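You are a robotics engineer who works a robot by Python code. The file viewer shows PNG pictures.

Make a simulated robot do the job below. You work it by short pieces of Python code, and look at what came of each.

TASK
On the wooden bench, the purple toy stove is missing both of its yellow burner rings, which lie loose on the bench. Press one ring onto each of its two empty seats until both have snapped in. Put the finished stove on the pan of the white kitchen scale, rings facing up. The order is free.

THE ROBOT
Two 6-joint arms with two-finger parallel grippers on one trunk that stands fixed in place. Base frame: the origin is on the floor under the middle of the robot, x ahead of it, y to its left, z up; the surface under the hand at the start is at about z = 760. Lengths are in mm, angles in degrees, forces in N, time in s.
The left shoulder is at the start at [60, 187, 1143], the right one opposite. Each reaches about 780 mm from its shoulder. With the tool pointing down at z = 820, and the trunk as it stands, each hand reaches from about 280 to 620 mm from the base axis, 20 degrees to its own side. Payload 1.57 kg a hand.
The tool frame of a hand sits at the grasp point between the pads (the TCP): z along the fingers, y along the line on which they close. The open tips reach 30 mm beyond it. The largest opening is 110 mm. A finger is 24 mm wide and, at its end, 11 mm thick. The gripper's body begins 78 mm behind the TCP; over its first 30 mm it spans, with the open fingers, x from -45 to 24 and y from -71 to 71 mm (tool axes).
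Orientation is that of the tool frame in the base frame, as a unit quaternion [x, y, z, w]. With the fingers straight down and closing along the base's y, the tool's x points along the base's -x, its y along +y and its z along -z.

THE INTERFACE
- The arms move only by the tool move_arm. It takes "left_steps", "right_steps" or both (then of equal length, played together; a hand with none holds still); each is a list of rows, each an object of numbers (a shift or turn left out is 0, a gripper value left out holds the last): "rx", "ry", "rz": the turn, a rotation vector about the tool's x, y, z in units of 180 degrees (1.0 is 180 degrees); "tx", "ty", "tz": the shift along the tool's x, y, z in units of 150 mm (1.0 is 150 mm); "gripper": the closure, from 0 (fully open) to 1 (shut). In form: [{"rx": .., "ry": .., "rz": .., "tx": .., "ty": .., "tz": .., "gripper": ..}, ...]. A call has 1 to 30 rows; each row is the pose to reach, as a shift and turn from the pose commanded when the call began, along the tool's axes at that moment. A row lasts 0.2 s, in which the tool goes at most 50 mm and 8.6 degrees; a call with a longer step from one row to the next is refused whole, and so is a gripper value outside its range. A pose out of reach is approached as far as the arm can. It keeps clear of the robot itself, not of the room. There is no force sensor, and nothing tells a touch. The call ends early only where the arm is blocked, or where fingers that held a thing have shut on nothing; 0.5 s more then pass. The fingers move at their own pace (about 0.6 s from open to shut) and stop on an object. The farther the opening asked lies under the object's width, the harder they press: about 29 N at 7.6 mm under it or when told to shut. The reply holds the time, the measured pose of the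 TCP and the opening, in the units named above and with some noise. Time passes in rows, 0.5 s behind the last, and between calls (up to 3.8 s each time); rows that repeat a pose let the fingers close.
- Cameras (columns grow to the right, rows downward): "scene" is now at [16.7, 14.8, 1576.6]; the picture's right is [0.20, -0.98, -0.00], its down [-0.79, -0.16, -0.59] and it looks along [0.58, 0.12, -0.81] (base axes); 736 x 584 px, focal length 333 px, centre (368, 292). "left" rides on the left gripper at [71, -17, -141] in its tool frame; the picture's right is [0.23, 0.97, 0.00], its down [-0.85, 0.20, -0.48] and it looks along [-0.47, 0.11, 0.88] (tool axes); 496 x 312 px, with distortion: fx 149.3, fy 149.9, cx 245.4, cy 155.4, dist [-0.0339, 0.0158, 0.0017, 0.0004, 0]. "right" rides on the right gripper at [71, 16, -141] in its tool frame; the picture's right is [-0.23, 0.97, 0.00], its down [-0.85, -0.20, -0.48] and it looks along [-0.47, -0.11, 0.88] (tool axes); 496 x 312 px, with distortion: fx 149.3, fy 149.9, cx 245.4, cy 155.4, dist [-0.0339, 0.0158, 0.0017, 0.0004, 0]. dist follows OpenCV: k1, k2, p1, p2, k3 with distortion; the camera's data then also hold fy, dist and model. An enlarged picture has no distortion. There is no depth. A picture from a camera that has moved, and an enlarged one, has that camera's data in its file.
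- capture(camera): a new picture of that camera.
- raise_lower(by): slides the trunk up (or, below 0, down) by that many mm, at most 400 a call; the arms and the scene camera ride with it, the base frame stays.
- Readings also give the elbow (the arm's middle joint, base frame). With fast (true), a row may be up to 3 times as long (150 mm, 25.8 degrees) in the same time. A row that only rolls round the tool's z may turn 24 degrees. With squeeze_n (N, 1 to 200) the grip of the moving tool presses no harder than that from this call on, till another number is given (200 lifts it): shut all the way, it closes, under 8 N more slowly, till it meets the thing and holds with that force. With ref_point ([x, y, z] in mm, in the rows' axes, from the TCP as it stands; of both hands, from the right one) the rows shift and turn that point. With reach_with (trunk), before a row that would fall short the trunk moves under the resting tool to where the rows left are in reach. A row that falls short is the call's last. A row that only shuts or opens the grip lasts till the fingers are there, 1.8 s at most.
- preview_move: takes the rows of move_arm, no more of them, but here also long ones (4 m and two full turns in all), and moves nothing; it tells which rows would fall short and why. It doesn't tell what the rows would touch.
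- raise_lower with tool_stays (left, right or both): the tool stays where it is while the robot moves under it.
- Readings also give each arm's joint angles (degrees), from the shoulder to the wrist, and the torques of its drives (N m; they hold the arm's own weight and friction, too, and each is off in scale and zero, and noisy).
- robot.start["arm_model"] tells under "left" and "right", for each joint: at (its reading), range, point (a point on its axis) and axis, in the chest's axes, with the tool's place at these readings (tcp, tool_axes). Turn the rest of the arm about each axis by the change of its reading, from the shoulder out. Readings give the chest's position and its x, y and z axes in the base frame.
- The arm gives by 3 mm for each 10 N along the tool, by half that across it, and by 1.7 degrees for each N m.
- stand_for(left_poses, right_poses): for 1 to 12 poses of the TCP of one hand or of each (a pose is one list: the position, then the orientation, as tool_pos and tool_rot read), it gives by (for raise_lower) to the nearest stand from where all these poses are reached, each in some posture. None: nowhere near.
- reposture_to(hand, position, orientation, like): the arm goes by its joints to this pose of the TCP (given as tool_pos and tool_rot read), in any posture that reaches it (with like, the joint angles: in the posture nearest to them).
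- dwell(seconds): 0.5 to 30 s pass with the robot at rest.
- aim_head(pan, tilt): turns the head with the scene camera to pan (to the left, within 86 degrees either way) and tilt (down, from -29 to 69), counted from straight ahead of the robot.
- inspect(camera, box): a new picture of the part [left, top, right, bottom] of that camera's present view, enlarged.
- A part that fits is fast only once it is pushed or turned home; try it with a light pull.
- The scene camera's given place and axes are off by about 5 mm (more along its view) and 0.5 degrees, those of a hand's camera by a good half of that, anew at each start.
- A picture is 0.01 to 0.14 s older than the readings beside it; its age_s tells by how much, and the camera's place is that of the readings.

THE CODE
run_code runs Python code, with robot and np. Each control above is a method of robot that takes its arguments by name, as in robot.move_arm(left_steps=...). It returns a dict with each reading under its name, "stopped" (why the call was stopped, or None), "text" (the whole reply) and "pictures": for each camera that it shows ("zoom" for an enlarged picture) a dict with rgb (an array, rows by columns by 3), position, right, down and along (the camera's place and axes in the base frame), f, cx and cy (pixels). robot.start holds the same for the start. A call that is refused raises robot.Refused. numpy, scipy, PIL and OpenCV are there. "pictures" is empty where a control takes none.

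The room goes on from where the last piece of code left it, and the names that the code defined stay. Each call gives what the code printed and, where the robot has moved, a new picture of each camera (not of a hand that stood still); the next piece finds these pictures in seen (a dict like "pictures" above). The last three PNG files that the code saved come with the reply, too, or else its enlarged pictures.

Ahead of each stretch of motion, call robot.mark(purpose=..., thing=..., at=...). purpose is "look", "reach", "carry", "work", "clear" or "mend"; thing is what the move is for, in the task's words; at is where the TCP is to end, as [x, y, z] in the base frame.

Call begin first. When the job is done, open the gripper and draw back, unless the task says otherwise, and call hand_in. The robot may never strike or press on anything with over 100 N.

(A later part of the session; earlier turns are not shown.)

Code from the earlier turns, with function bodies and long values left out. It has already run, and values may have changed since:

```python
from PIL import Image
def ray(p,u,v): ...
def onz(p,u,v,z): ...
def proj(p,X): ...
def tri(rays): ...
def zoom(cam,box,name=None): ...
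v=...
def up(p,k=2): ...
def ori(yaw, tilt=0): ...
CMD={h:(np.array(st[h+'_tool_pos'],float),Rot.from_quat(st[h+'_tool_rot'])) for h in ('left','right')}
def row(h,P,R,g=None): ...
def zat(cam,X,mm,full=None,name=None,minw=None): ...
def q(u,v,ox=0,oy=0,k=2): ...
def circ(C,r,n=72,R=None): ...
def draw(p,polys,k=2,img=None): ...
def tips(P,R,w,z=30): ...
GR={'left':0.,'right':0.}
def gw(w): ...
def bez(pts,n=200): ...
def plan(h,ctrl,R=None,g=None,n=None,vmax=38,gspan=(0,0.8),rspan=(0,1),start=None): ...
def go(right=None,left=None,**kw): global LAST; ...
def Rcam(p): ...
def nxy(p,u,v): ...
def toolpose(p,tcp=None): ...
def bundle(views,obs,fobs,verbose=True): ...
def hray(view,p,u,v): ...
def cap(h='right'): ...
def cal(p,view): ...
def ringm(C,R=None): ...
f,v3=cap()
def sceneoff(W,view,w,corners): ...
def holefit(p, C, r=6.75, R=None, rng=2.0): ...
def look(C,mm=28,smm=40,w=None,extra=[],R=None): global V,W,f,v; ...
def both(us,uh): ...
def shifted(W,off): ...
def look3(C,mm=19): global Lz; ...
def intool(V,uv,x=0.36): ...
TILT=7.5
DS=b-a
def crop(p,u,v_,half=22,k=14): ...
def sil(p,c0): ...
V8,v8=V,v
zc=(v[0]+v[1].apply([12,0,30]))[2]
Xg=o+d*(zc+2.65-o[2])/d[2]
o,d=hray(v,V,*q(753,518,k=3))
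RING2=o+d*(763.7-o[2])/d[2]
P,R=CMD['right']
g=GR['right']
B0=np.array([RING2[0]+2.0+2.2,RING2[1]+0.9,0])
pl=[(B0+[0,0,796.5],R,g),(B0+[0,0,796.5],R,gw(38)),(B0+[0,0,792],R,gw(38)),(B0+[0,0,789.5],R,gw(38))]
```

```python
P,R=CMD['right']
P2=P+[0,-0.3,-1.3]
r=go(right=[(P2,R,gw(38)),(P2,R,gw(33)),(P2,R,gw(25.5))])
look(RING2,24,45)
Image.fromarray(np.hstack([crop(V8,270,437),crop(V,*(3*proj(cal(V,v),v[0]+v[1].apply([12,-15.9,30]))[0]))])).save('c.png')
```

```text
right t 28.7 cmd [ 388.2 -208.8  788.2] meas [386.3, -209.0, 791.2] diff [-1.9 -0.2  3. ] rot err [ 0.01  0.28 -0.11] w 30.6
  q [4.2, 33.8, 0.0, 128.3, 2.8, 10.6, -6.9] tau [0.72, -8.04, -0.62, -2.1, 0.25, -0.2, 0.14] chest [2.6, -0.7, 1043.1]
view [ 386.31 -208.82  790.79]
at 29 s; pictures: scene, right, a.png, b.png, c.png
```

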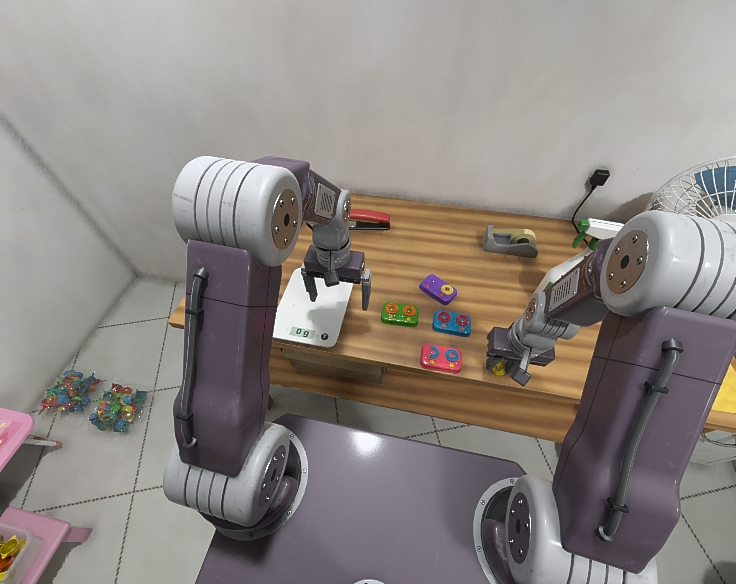

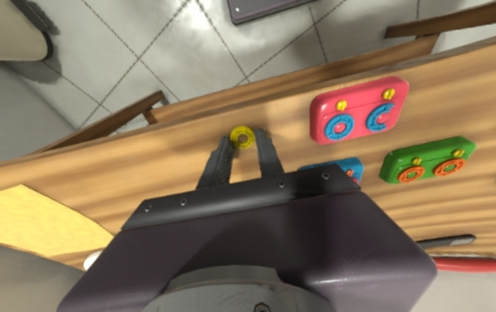

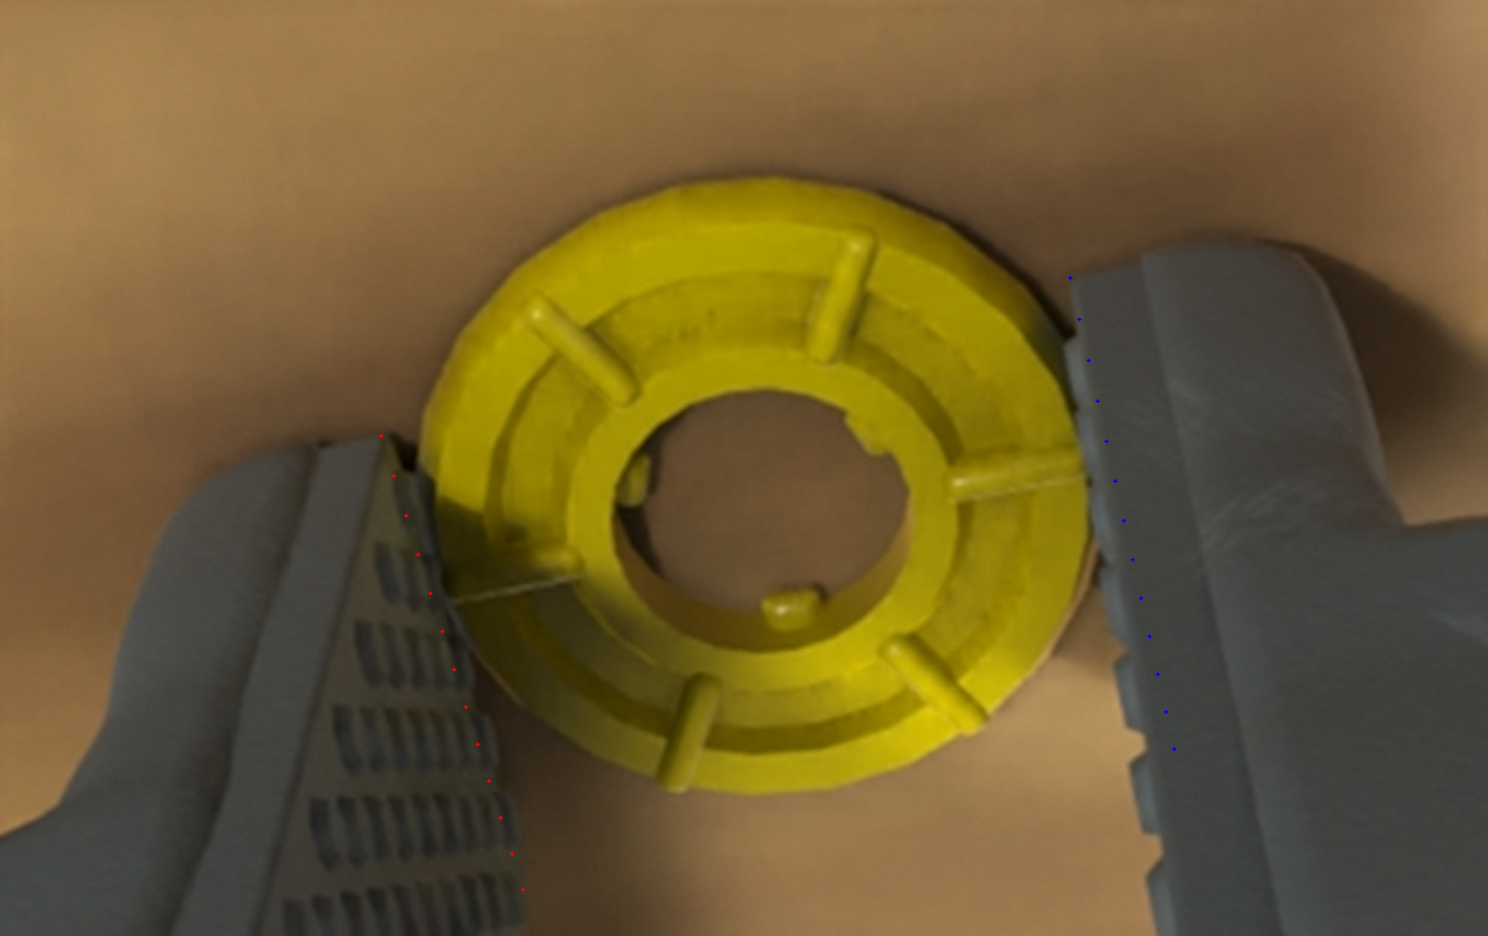

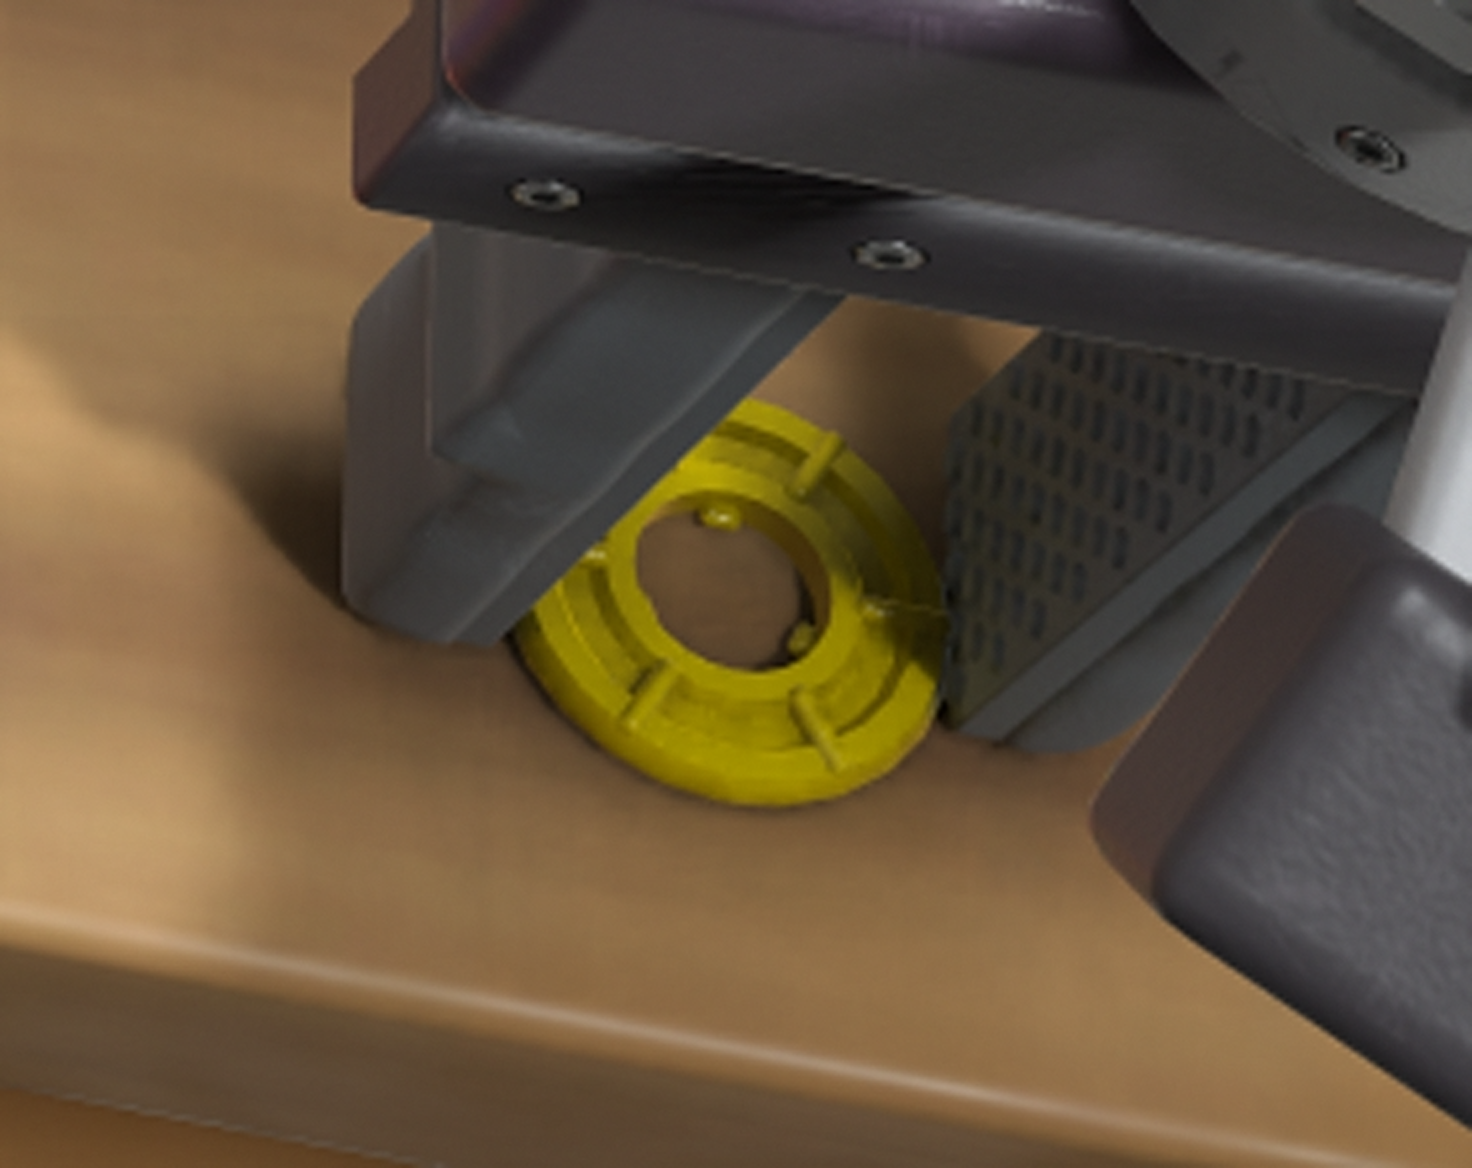

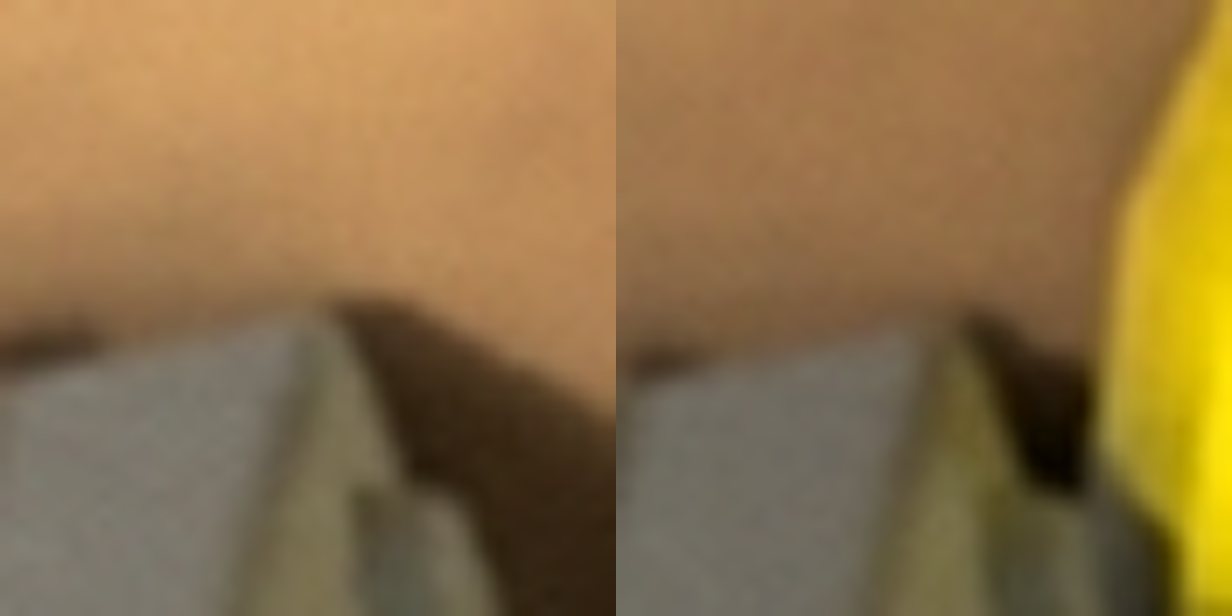

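```python
o,d=hray(v,V,*q(762,520,k=3));Xg=o+d*(764.2-o[2])/d[2];RT=v[1].inv().apply(Xg-v[0]);print('ring in tool',RT)
ST1=np.array([574.9,-79.6,779.3])+DS
R1_=ori(14,TILT)
T=np.array([ST1[0],ST1[1],790])-R1_.apply(RT);print(T)
robot.mark(purpose='carry',thing='second yellow burner ring to the left seat of the purple stove',at=[float(T[0]),float(T[1]),809])
Tc=T+[1.2,0.5,-2]
P,R=CMD['right']
pl=plan('right',[P+[0,0,95],Tc+[-8,-3,55],Tc],R1_,rspan=(0.1,0.9),n=13)
pv=robot.preview_move(right_steps=[row('right',*x) for x in pl])['text'];print(pv)
print([x[0].round(0).tolist() for x in pl])
if 'every' in pv:
    r=go(right=pl)
    look(ST1+[0,0,6],22,45)
```

```text
ring in tool [ 5.42453156  0.29283289 26.11875483]
[599.40281615 -41.4906344  816.60334871]
every row is in reach
[[388.0, -209.0, 794.0], [391.0, -206.0, 808.0], [402.0, -198.0, 826.0], [421.0, -182.0, 841.0], [445.0, -163.0, 851.0], [473.0, -141.0, 856.0], [501.0, -118.0, 858.0], [529.0, -96.0, 856.0], [554.0, -76.0, 850.0], [576.0, -59.0, 842.0], [592.0, -47.0, 831.0], [599.0, -42.0, 820.0], [601.0, -41.0, 815.0]]
right t 31.8 cmd [600.6 -41.  814.6] meas [599.9, -41.4, 816.5] diff [-0.7 -0.4  1.9] rot err [-0.24  0.07  0.04] w 30.4
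  q [-15.2, 69.2, 0.0, 40.8, -0.3, 62.5, 1.3] tau [0.78, -15.81, -0.3, -4.53, 0.08, -0.08, 0.24] chest [2.4, 0.1, 1042.9]
view [599.98 -41.8  816.22]
at 32 s; pictures: scene, right, a.png, b.png
```

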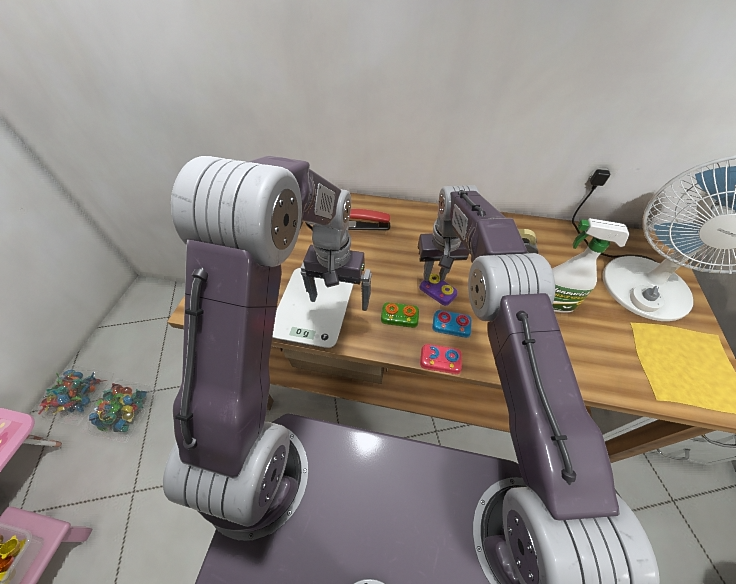

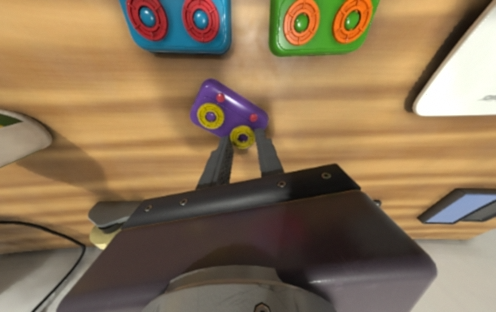

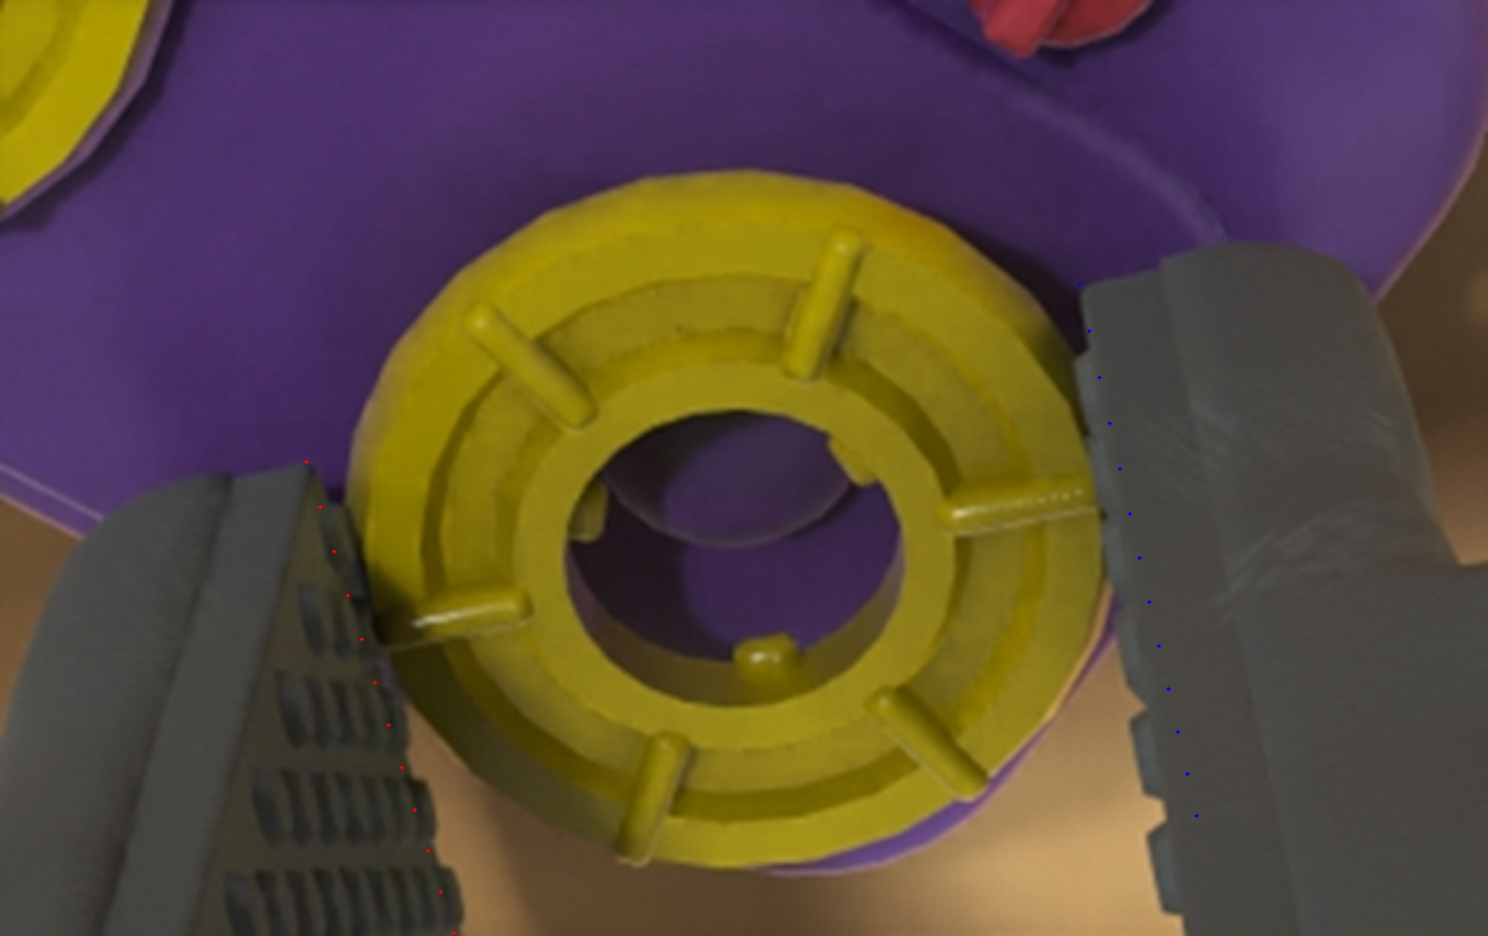

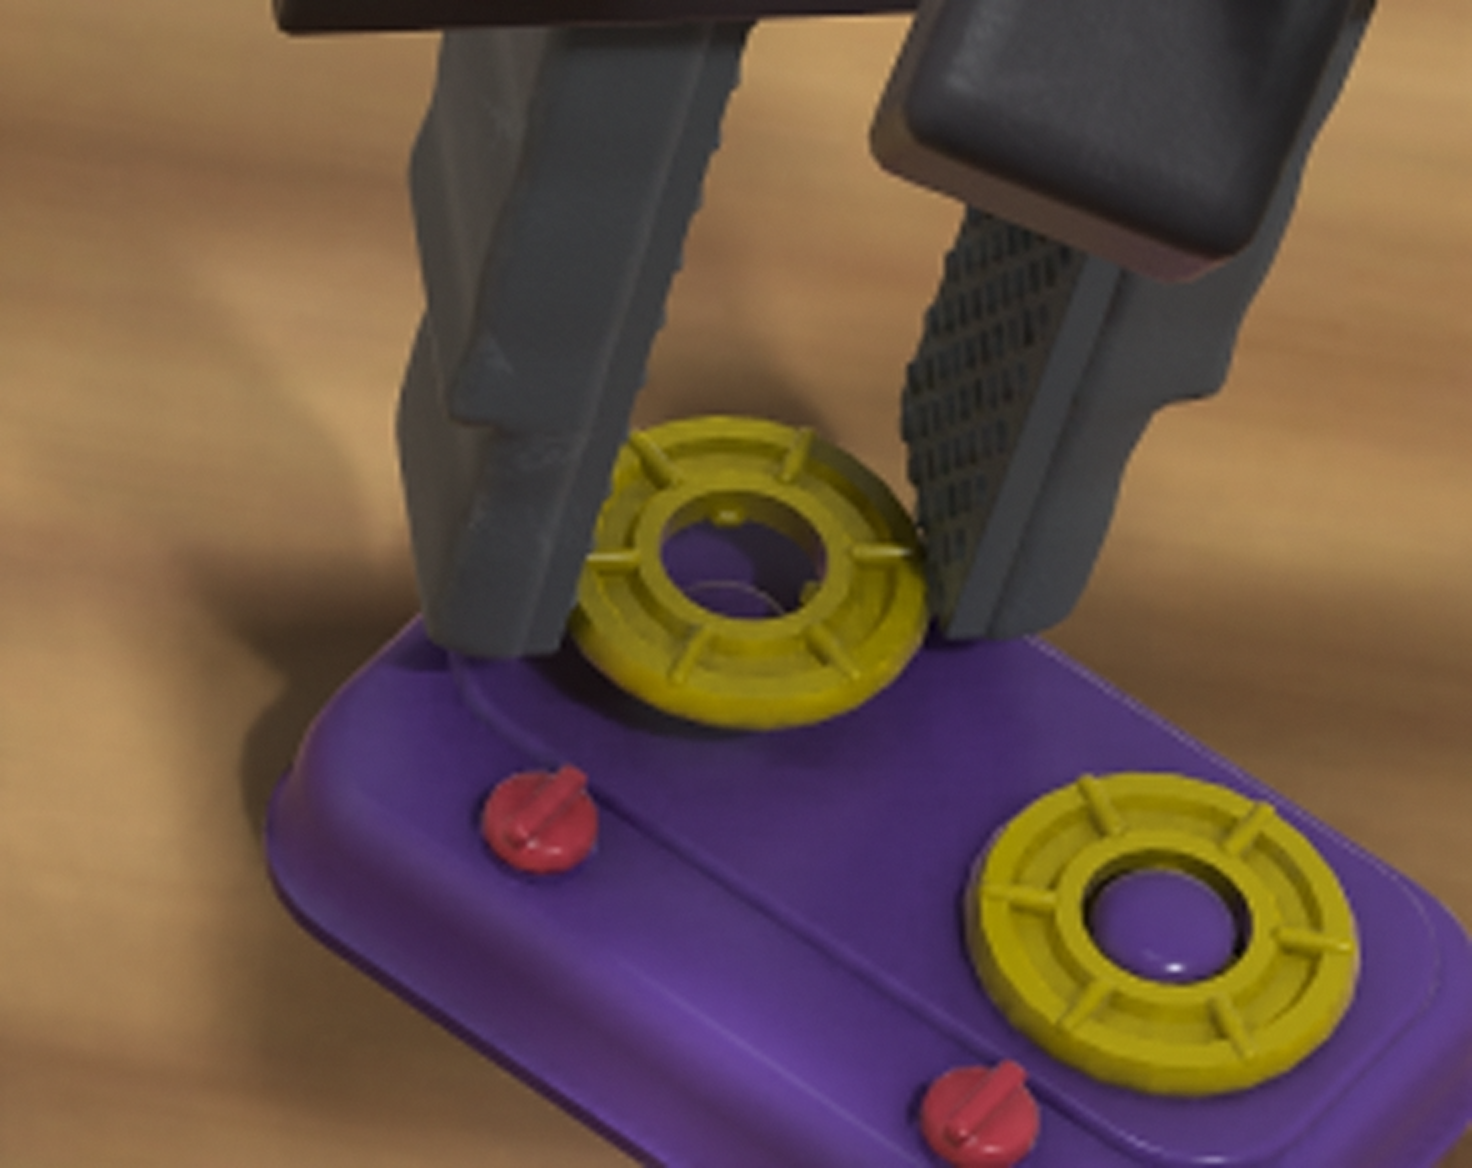

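```python
print(intool(V,(734,558),RT[0]))
Xr=v[0]+v[1].apply(intool(V,(734,558),RT[0]));print('ring',Xr)
o,d=hray(v,V,*q(729,429,k=3));Xs=o+d*(779.3-o[2])/d[2];print('stud',Xs,Xs-Xr)
off=sceneoff(W,v,30.4,(((1,1),q(557,652)),((1,-1),q(945,638))))
a=both((743,555),(734,558));b=both((724,637),(729,429));print(b-a)
Vb=zat('right',[583,-58,780],42,cal(f,v))
Image.fromarray(draw(cal(V,v),[circ(Xr,6.75),circ(Xr,14.85),circ(Xs,5.55,36)],3)).save('a.png')
S2n=Xs-DS+[0,0,1]
Image.fromarray(draw(cal(Vb,v),[circ(S2n,6.75,24),circ(S2n,14.85,36)],3)).save('b.png')
```

```text
[ 5.42453156  0.31052746 26.00688033]
ring [597.88607889 -42.06348108 789.73179922]
stud [597.55893291 -42.14219804 779.3       ] [ -0.32714598  -0.07871696 -10.43179922]
offs [[9.8, 27.3], [11.8, 26.8]]
[598.36 -42.05 788.88] [0.06 0.06] in tool [ 5.07  0.21 26.91]
[597.99 -42.13 778.48] [0.05 0.05] in tool [ 6.77  0.25 37.18]
[ -0.37250453  -0.08005517 -10.40403229]
at 32 s; pictures: a.png, b.png
```

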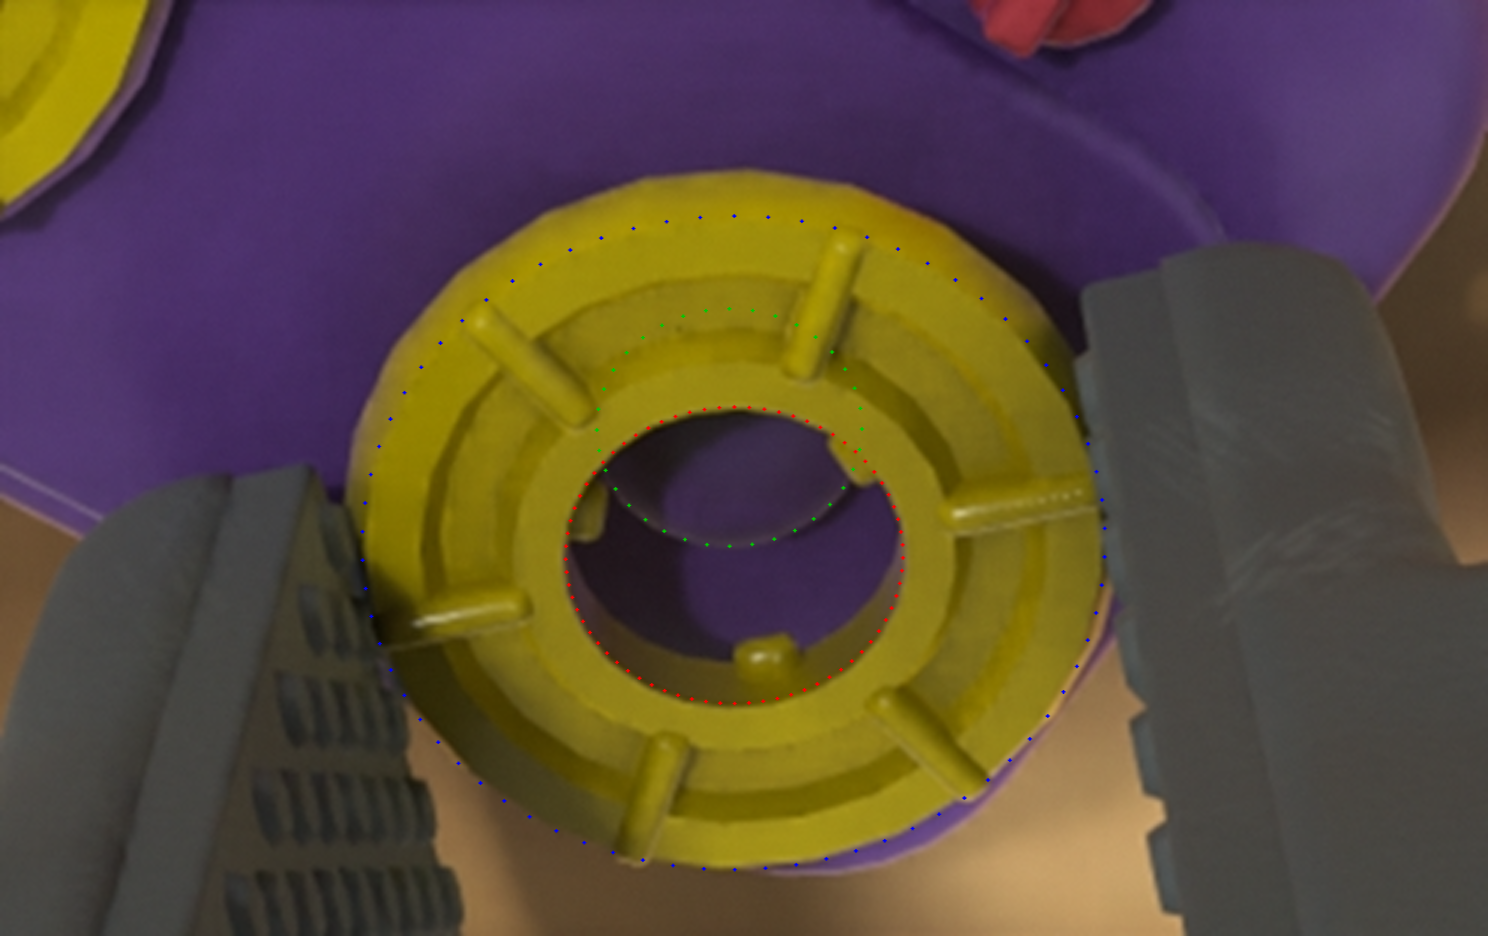

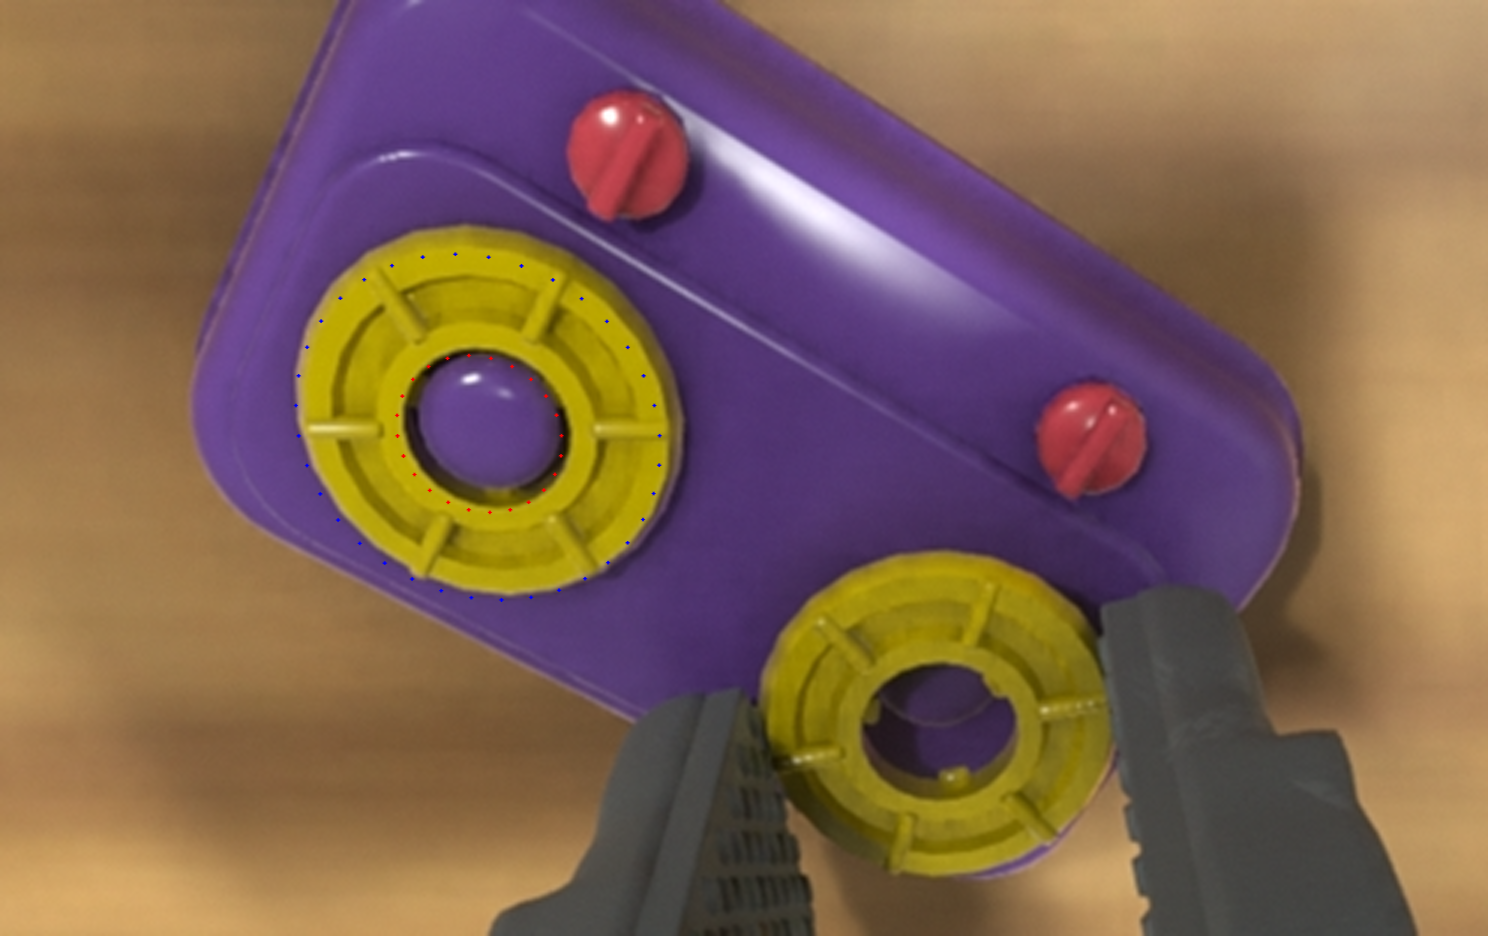

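```python
P,R=CMD['right']
r=go(right=plan('right',[P+[-0.4,-0.1,-3],P+[-0.4,-0.1,-9.5]],n=4))
ST1=Xs.copy()
look(ST1+[0,0,3],22,45)
```

```text
right t 32.7 cmd [600.2 -41.1 805.1] meas [599.2, -39.9, 807.8] diff [-1.   1.2  2.7] rot err [-0.12 -0.03  0.16] w 30.4
  q [-15.3, 69.6, 0.0, 41.9, -0.3, 61.0, 1.4] tau [0.71, -14.35, -0.48, -4.4, 0.1, 0.13, 0.23] chest [2.2, 0.3, 1042.9]
view [598.93 -40.42 807.73]
at 33 s; pictures: scene, right, a.png, b.png
```

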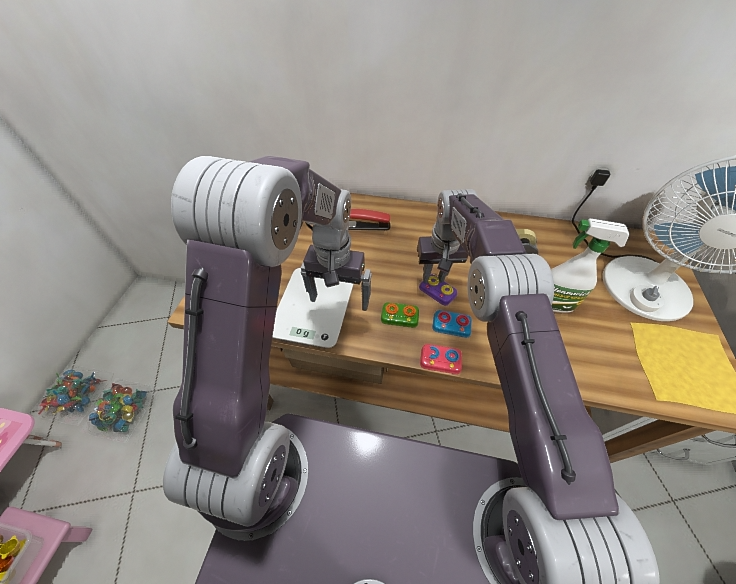

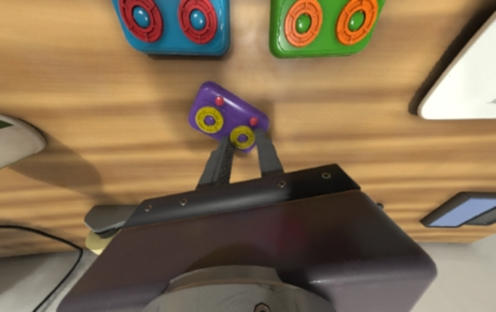

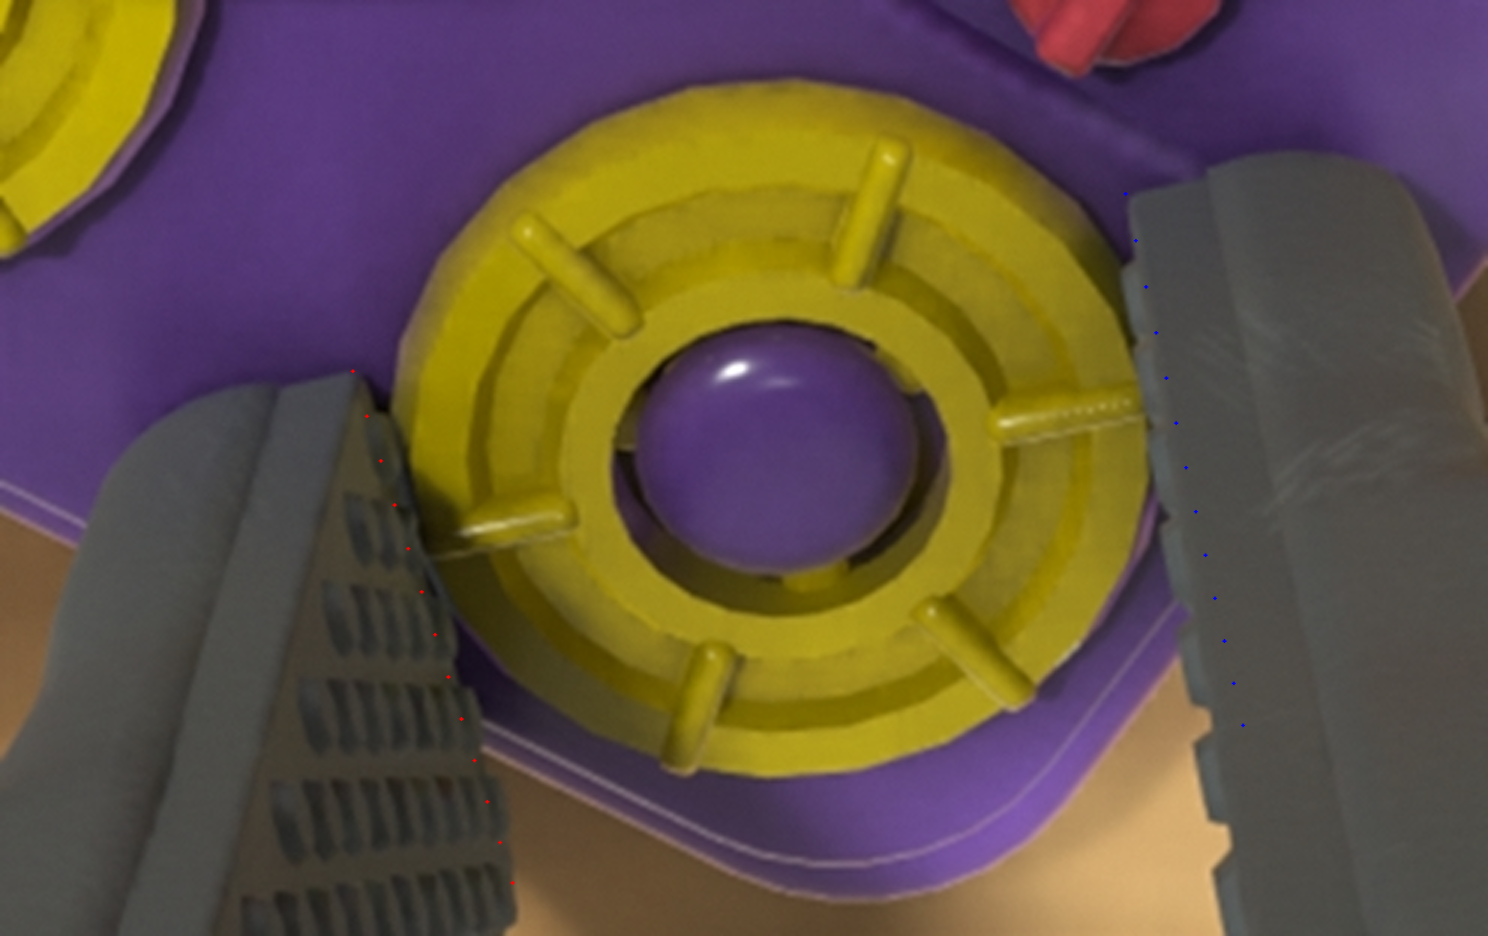

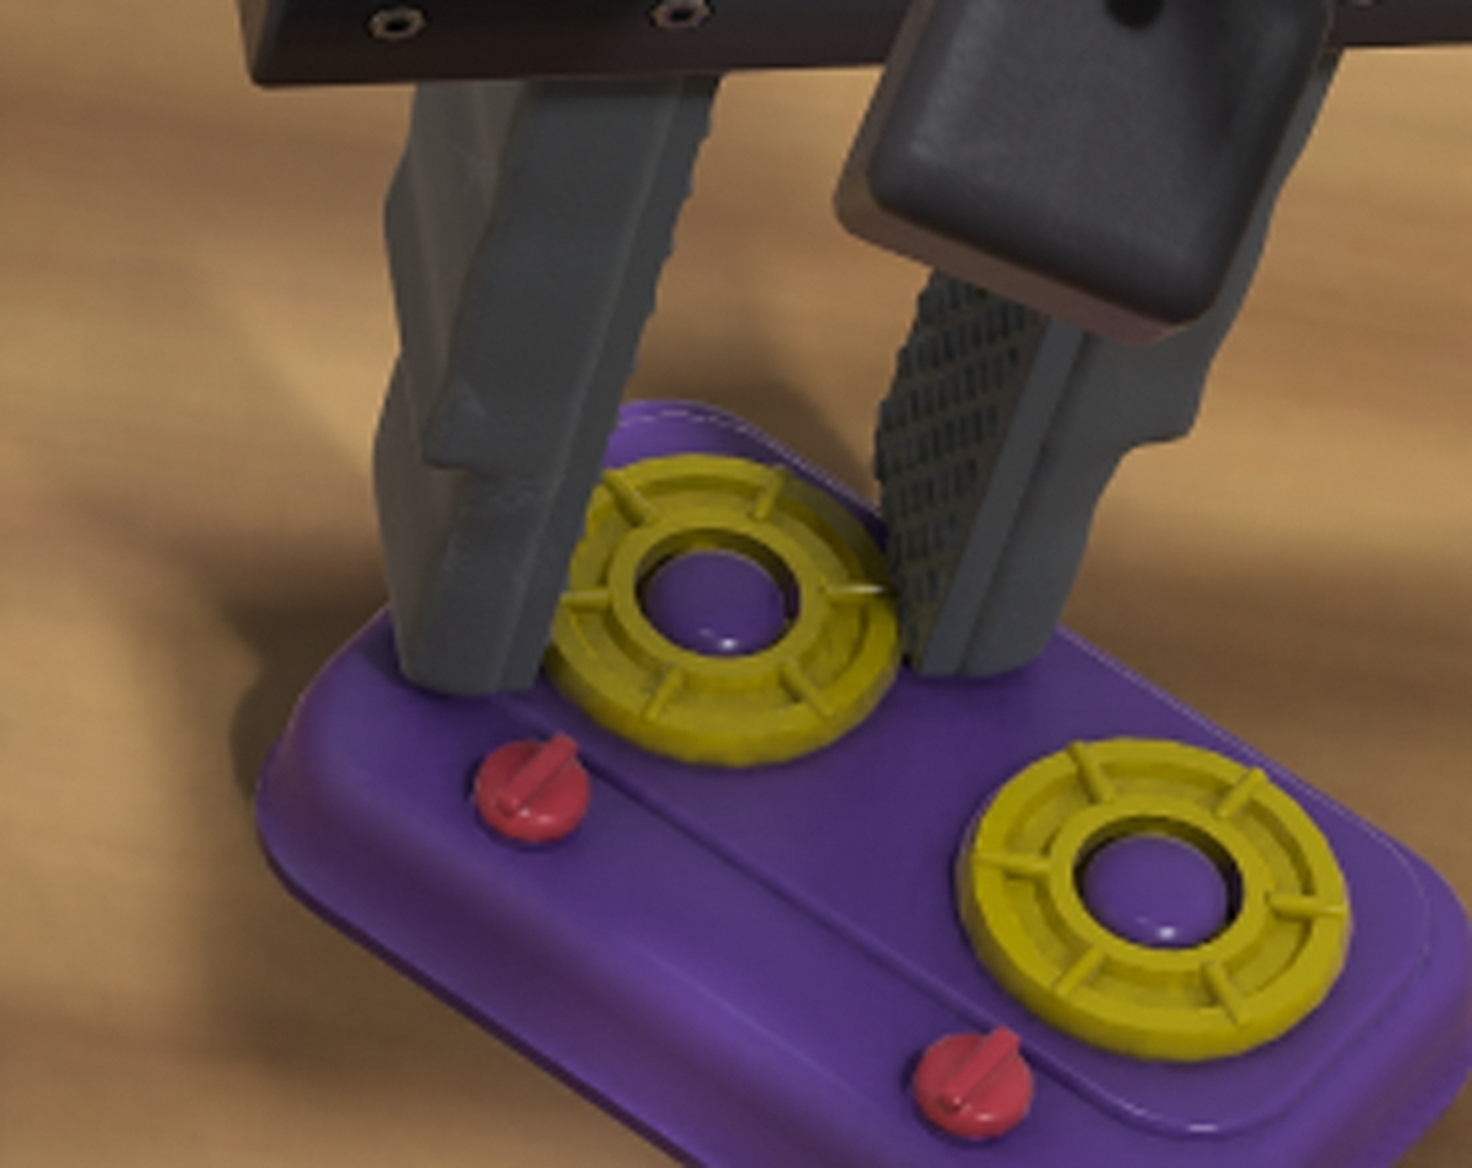

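```python
robot.mark(purpose='work',thing='press the second ring onto its seat',at=[599,-41,807])
P,R=CMD['right'];PSET=P.copy()
Vpre,Wpre=V,W
r=go(right=plan('right',[P+[0.8,0.3,-8.5]],n=3))
look(ST1+[0,0,3],22,45)
```

```text
right t 33.5 cmd [601.  -40.8 796.6] meas [598.9, -39.9, 807.4] diff [-2.1  0.9 10.8] rot err [-0.21 -0.15  0.03] w 30.4
  q [-15.3, 70.4, 0.0, 40.6, -0.4, 61.4, 1.4] tau [0.62, -3.54, -0.52, 0.84, 0.48, 0.19, 0.15] chest [-0.3, 1.1, 1043.3]
view [598.86 -40.64 807.41]
at 34 s; pictures: scene, a.png, b.png
```

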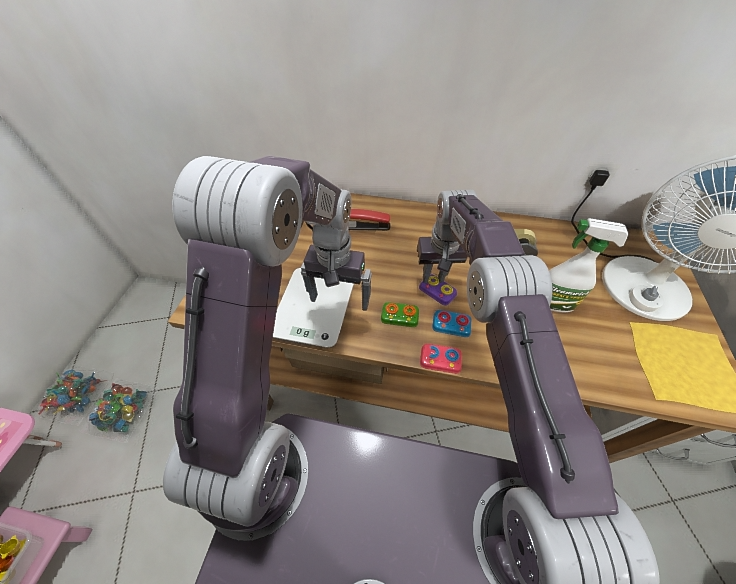

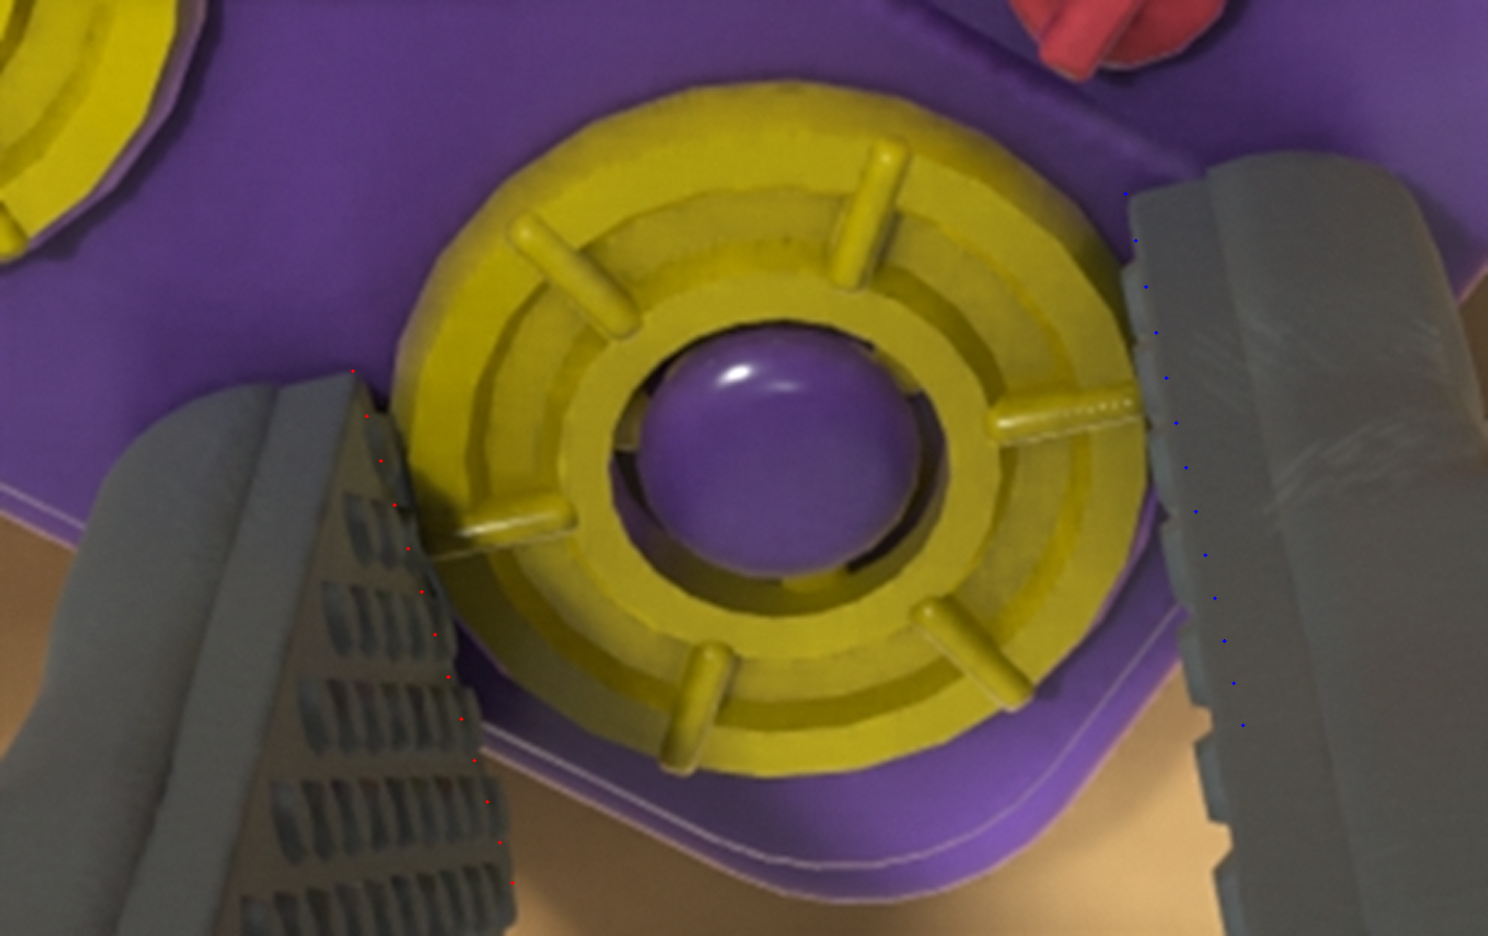

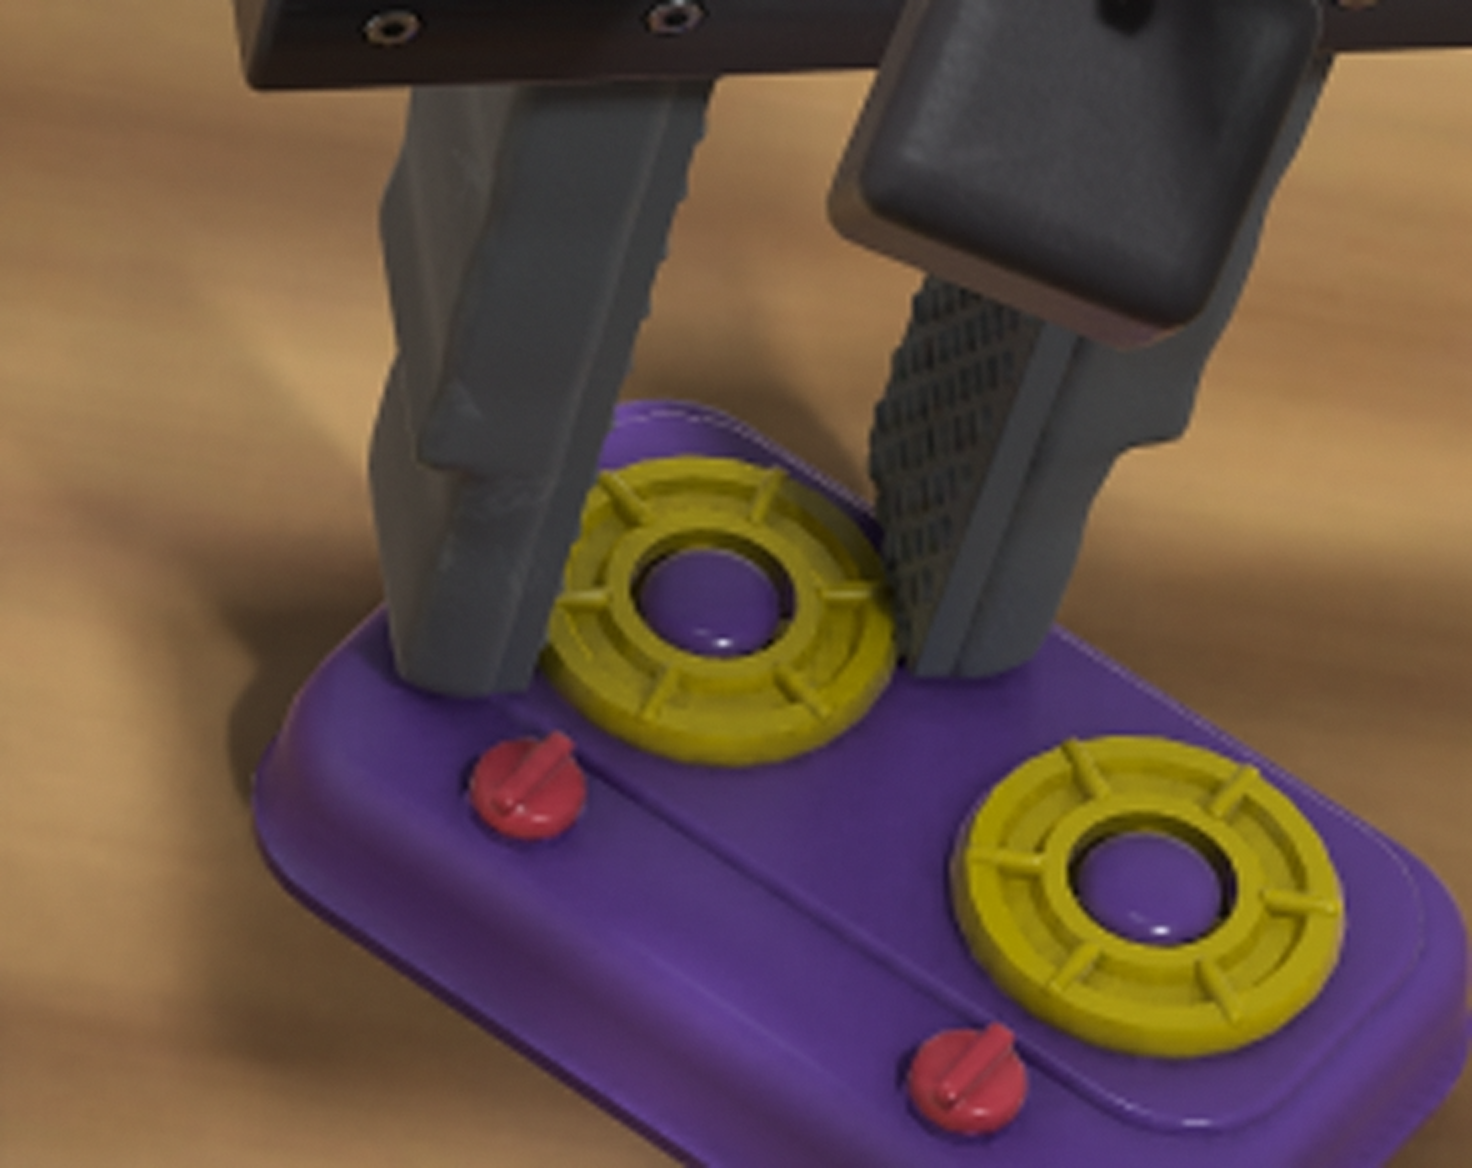

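```python
robot.mark(purpose='work',thing='check the second ring with a light pull',at=[599,-41,812])
r=go(right=plan('right',[PSET,PSET+[0,0,6]],n=4))
look(ST1+[0,0,3],22,45)
```

```text
right t 34.7 cmd [600.2 -41.1 811.1] meas [600.6, -39.5, 813.4] diff [0.4 1.6 2.3] rot err [-0.13  0.09  0.16] w 30.4
  q [-15.3, 69.8, 0.0, 40.2, -0.3, 62.5, 1.4] tau [1.08, -15.13, -0.89, -4.78, 0.09, 0.07, 0.21] chest [0.9, 0.3, 1043.3]
view [600.47 -40.37 813.18]
at 35 s; pictures: scene, right, a.png, b.png
```

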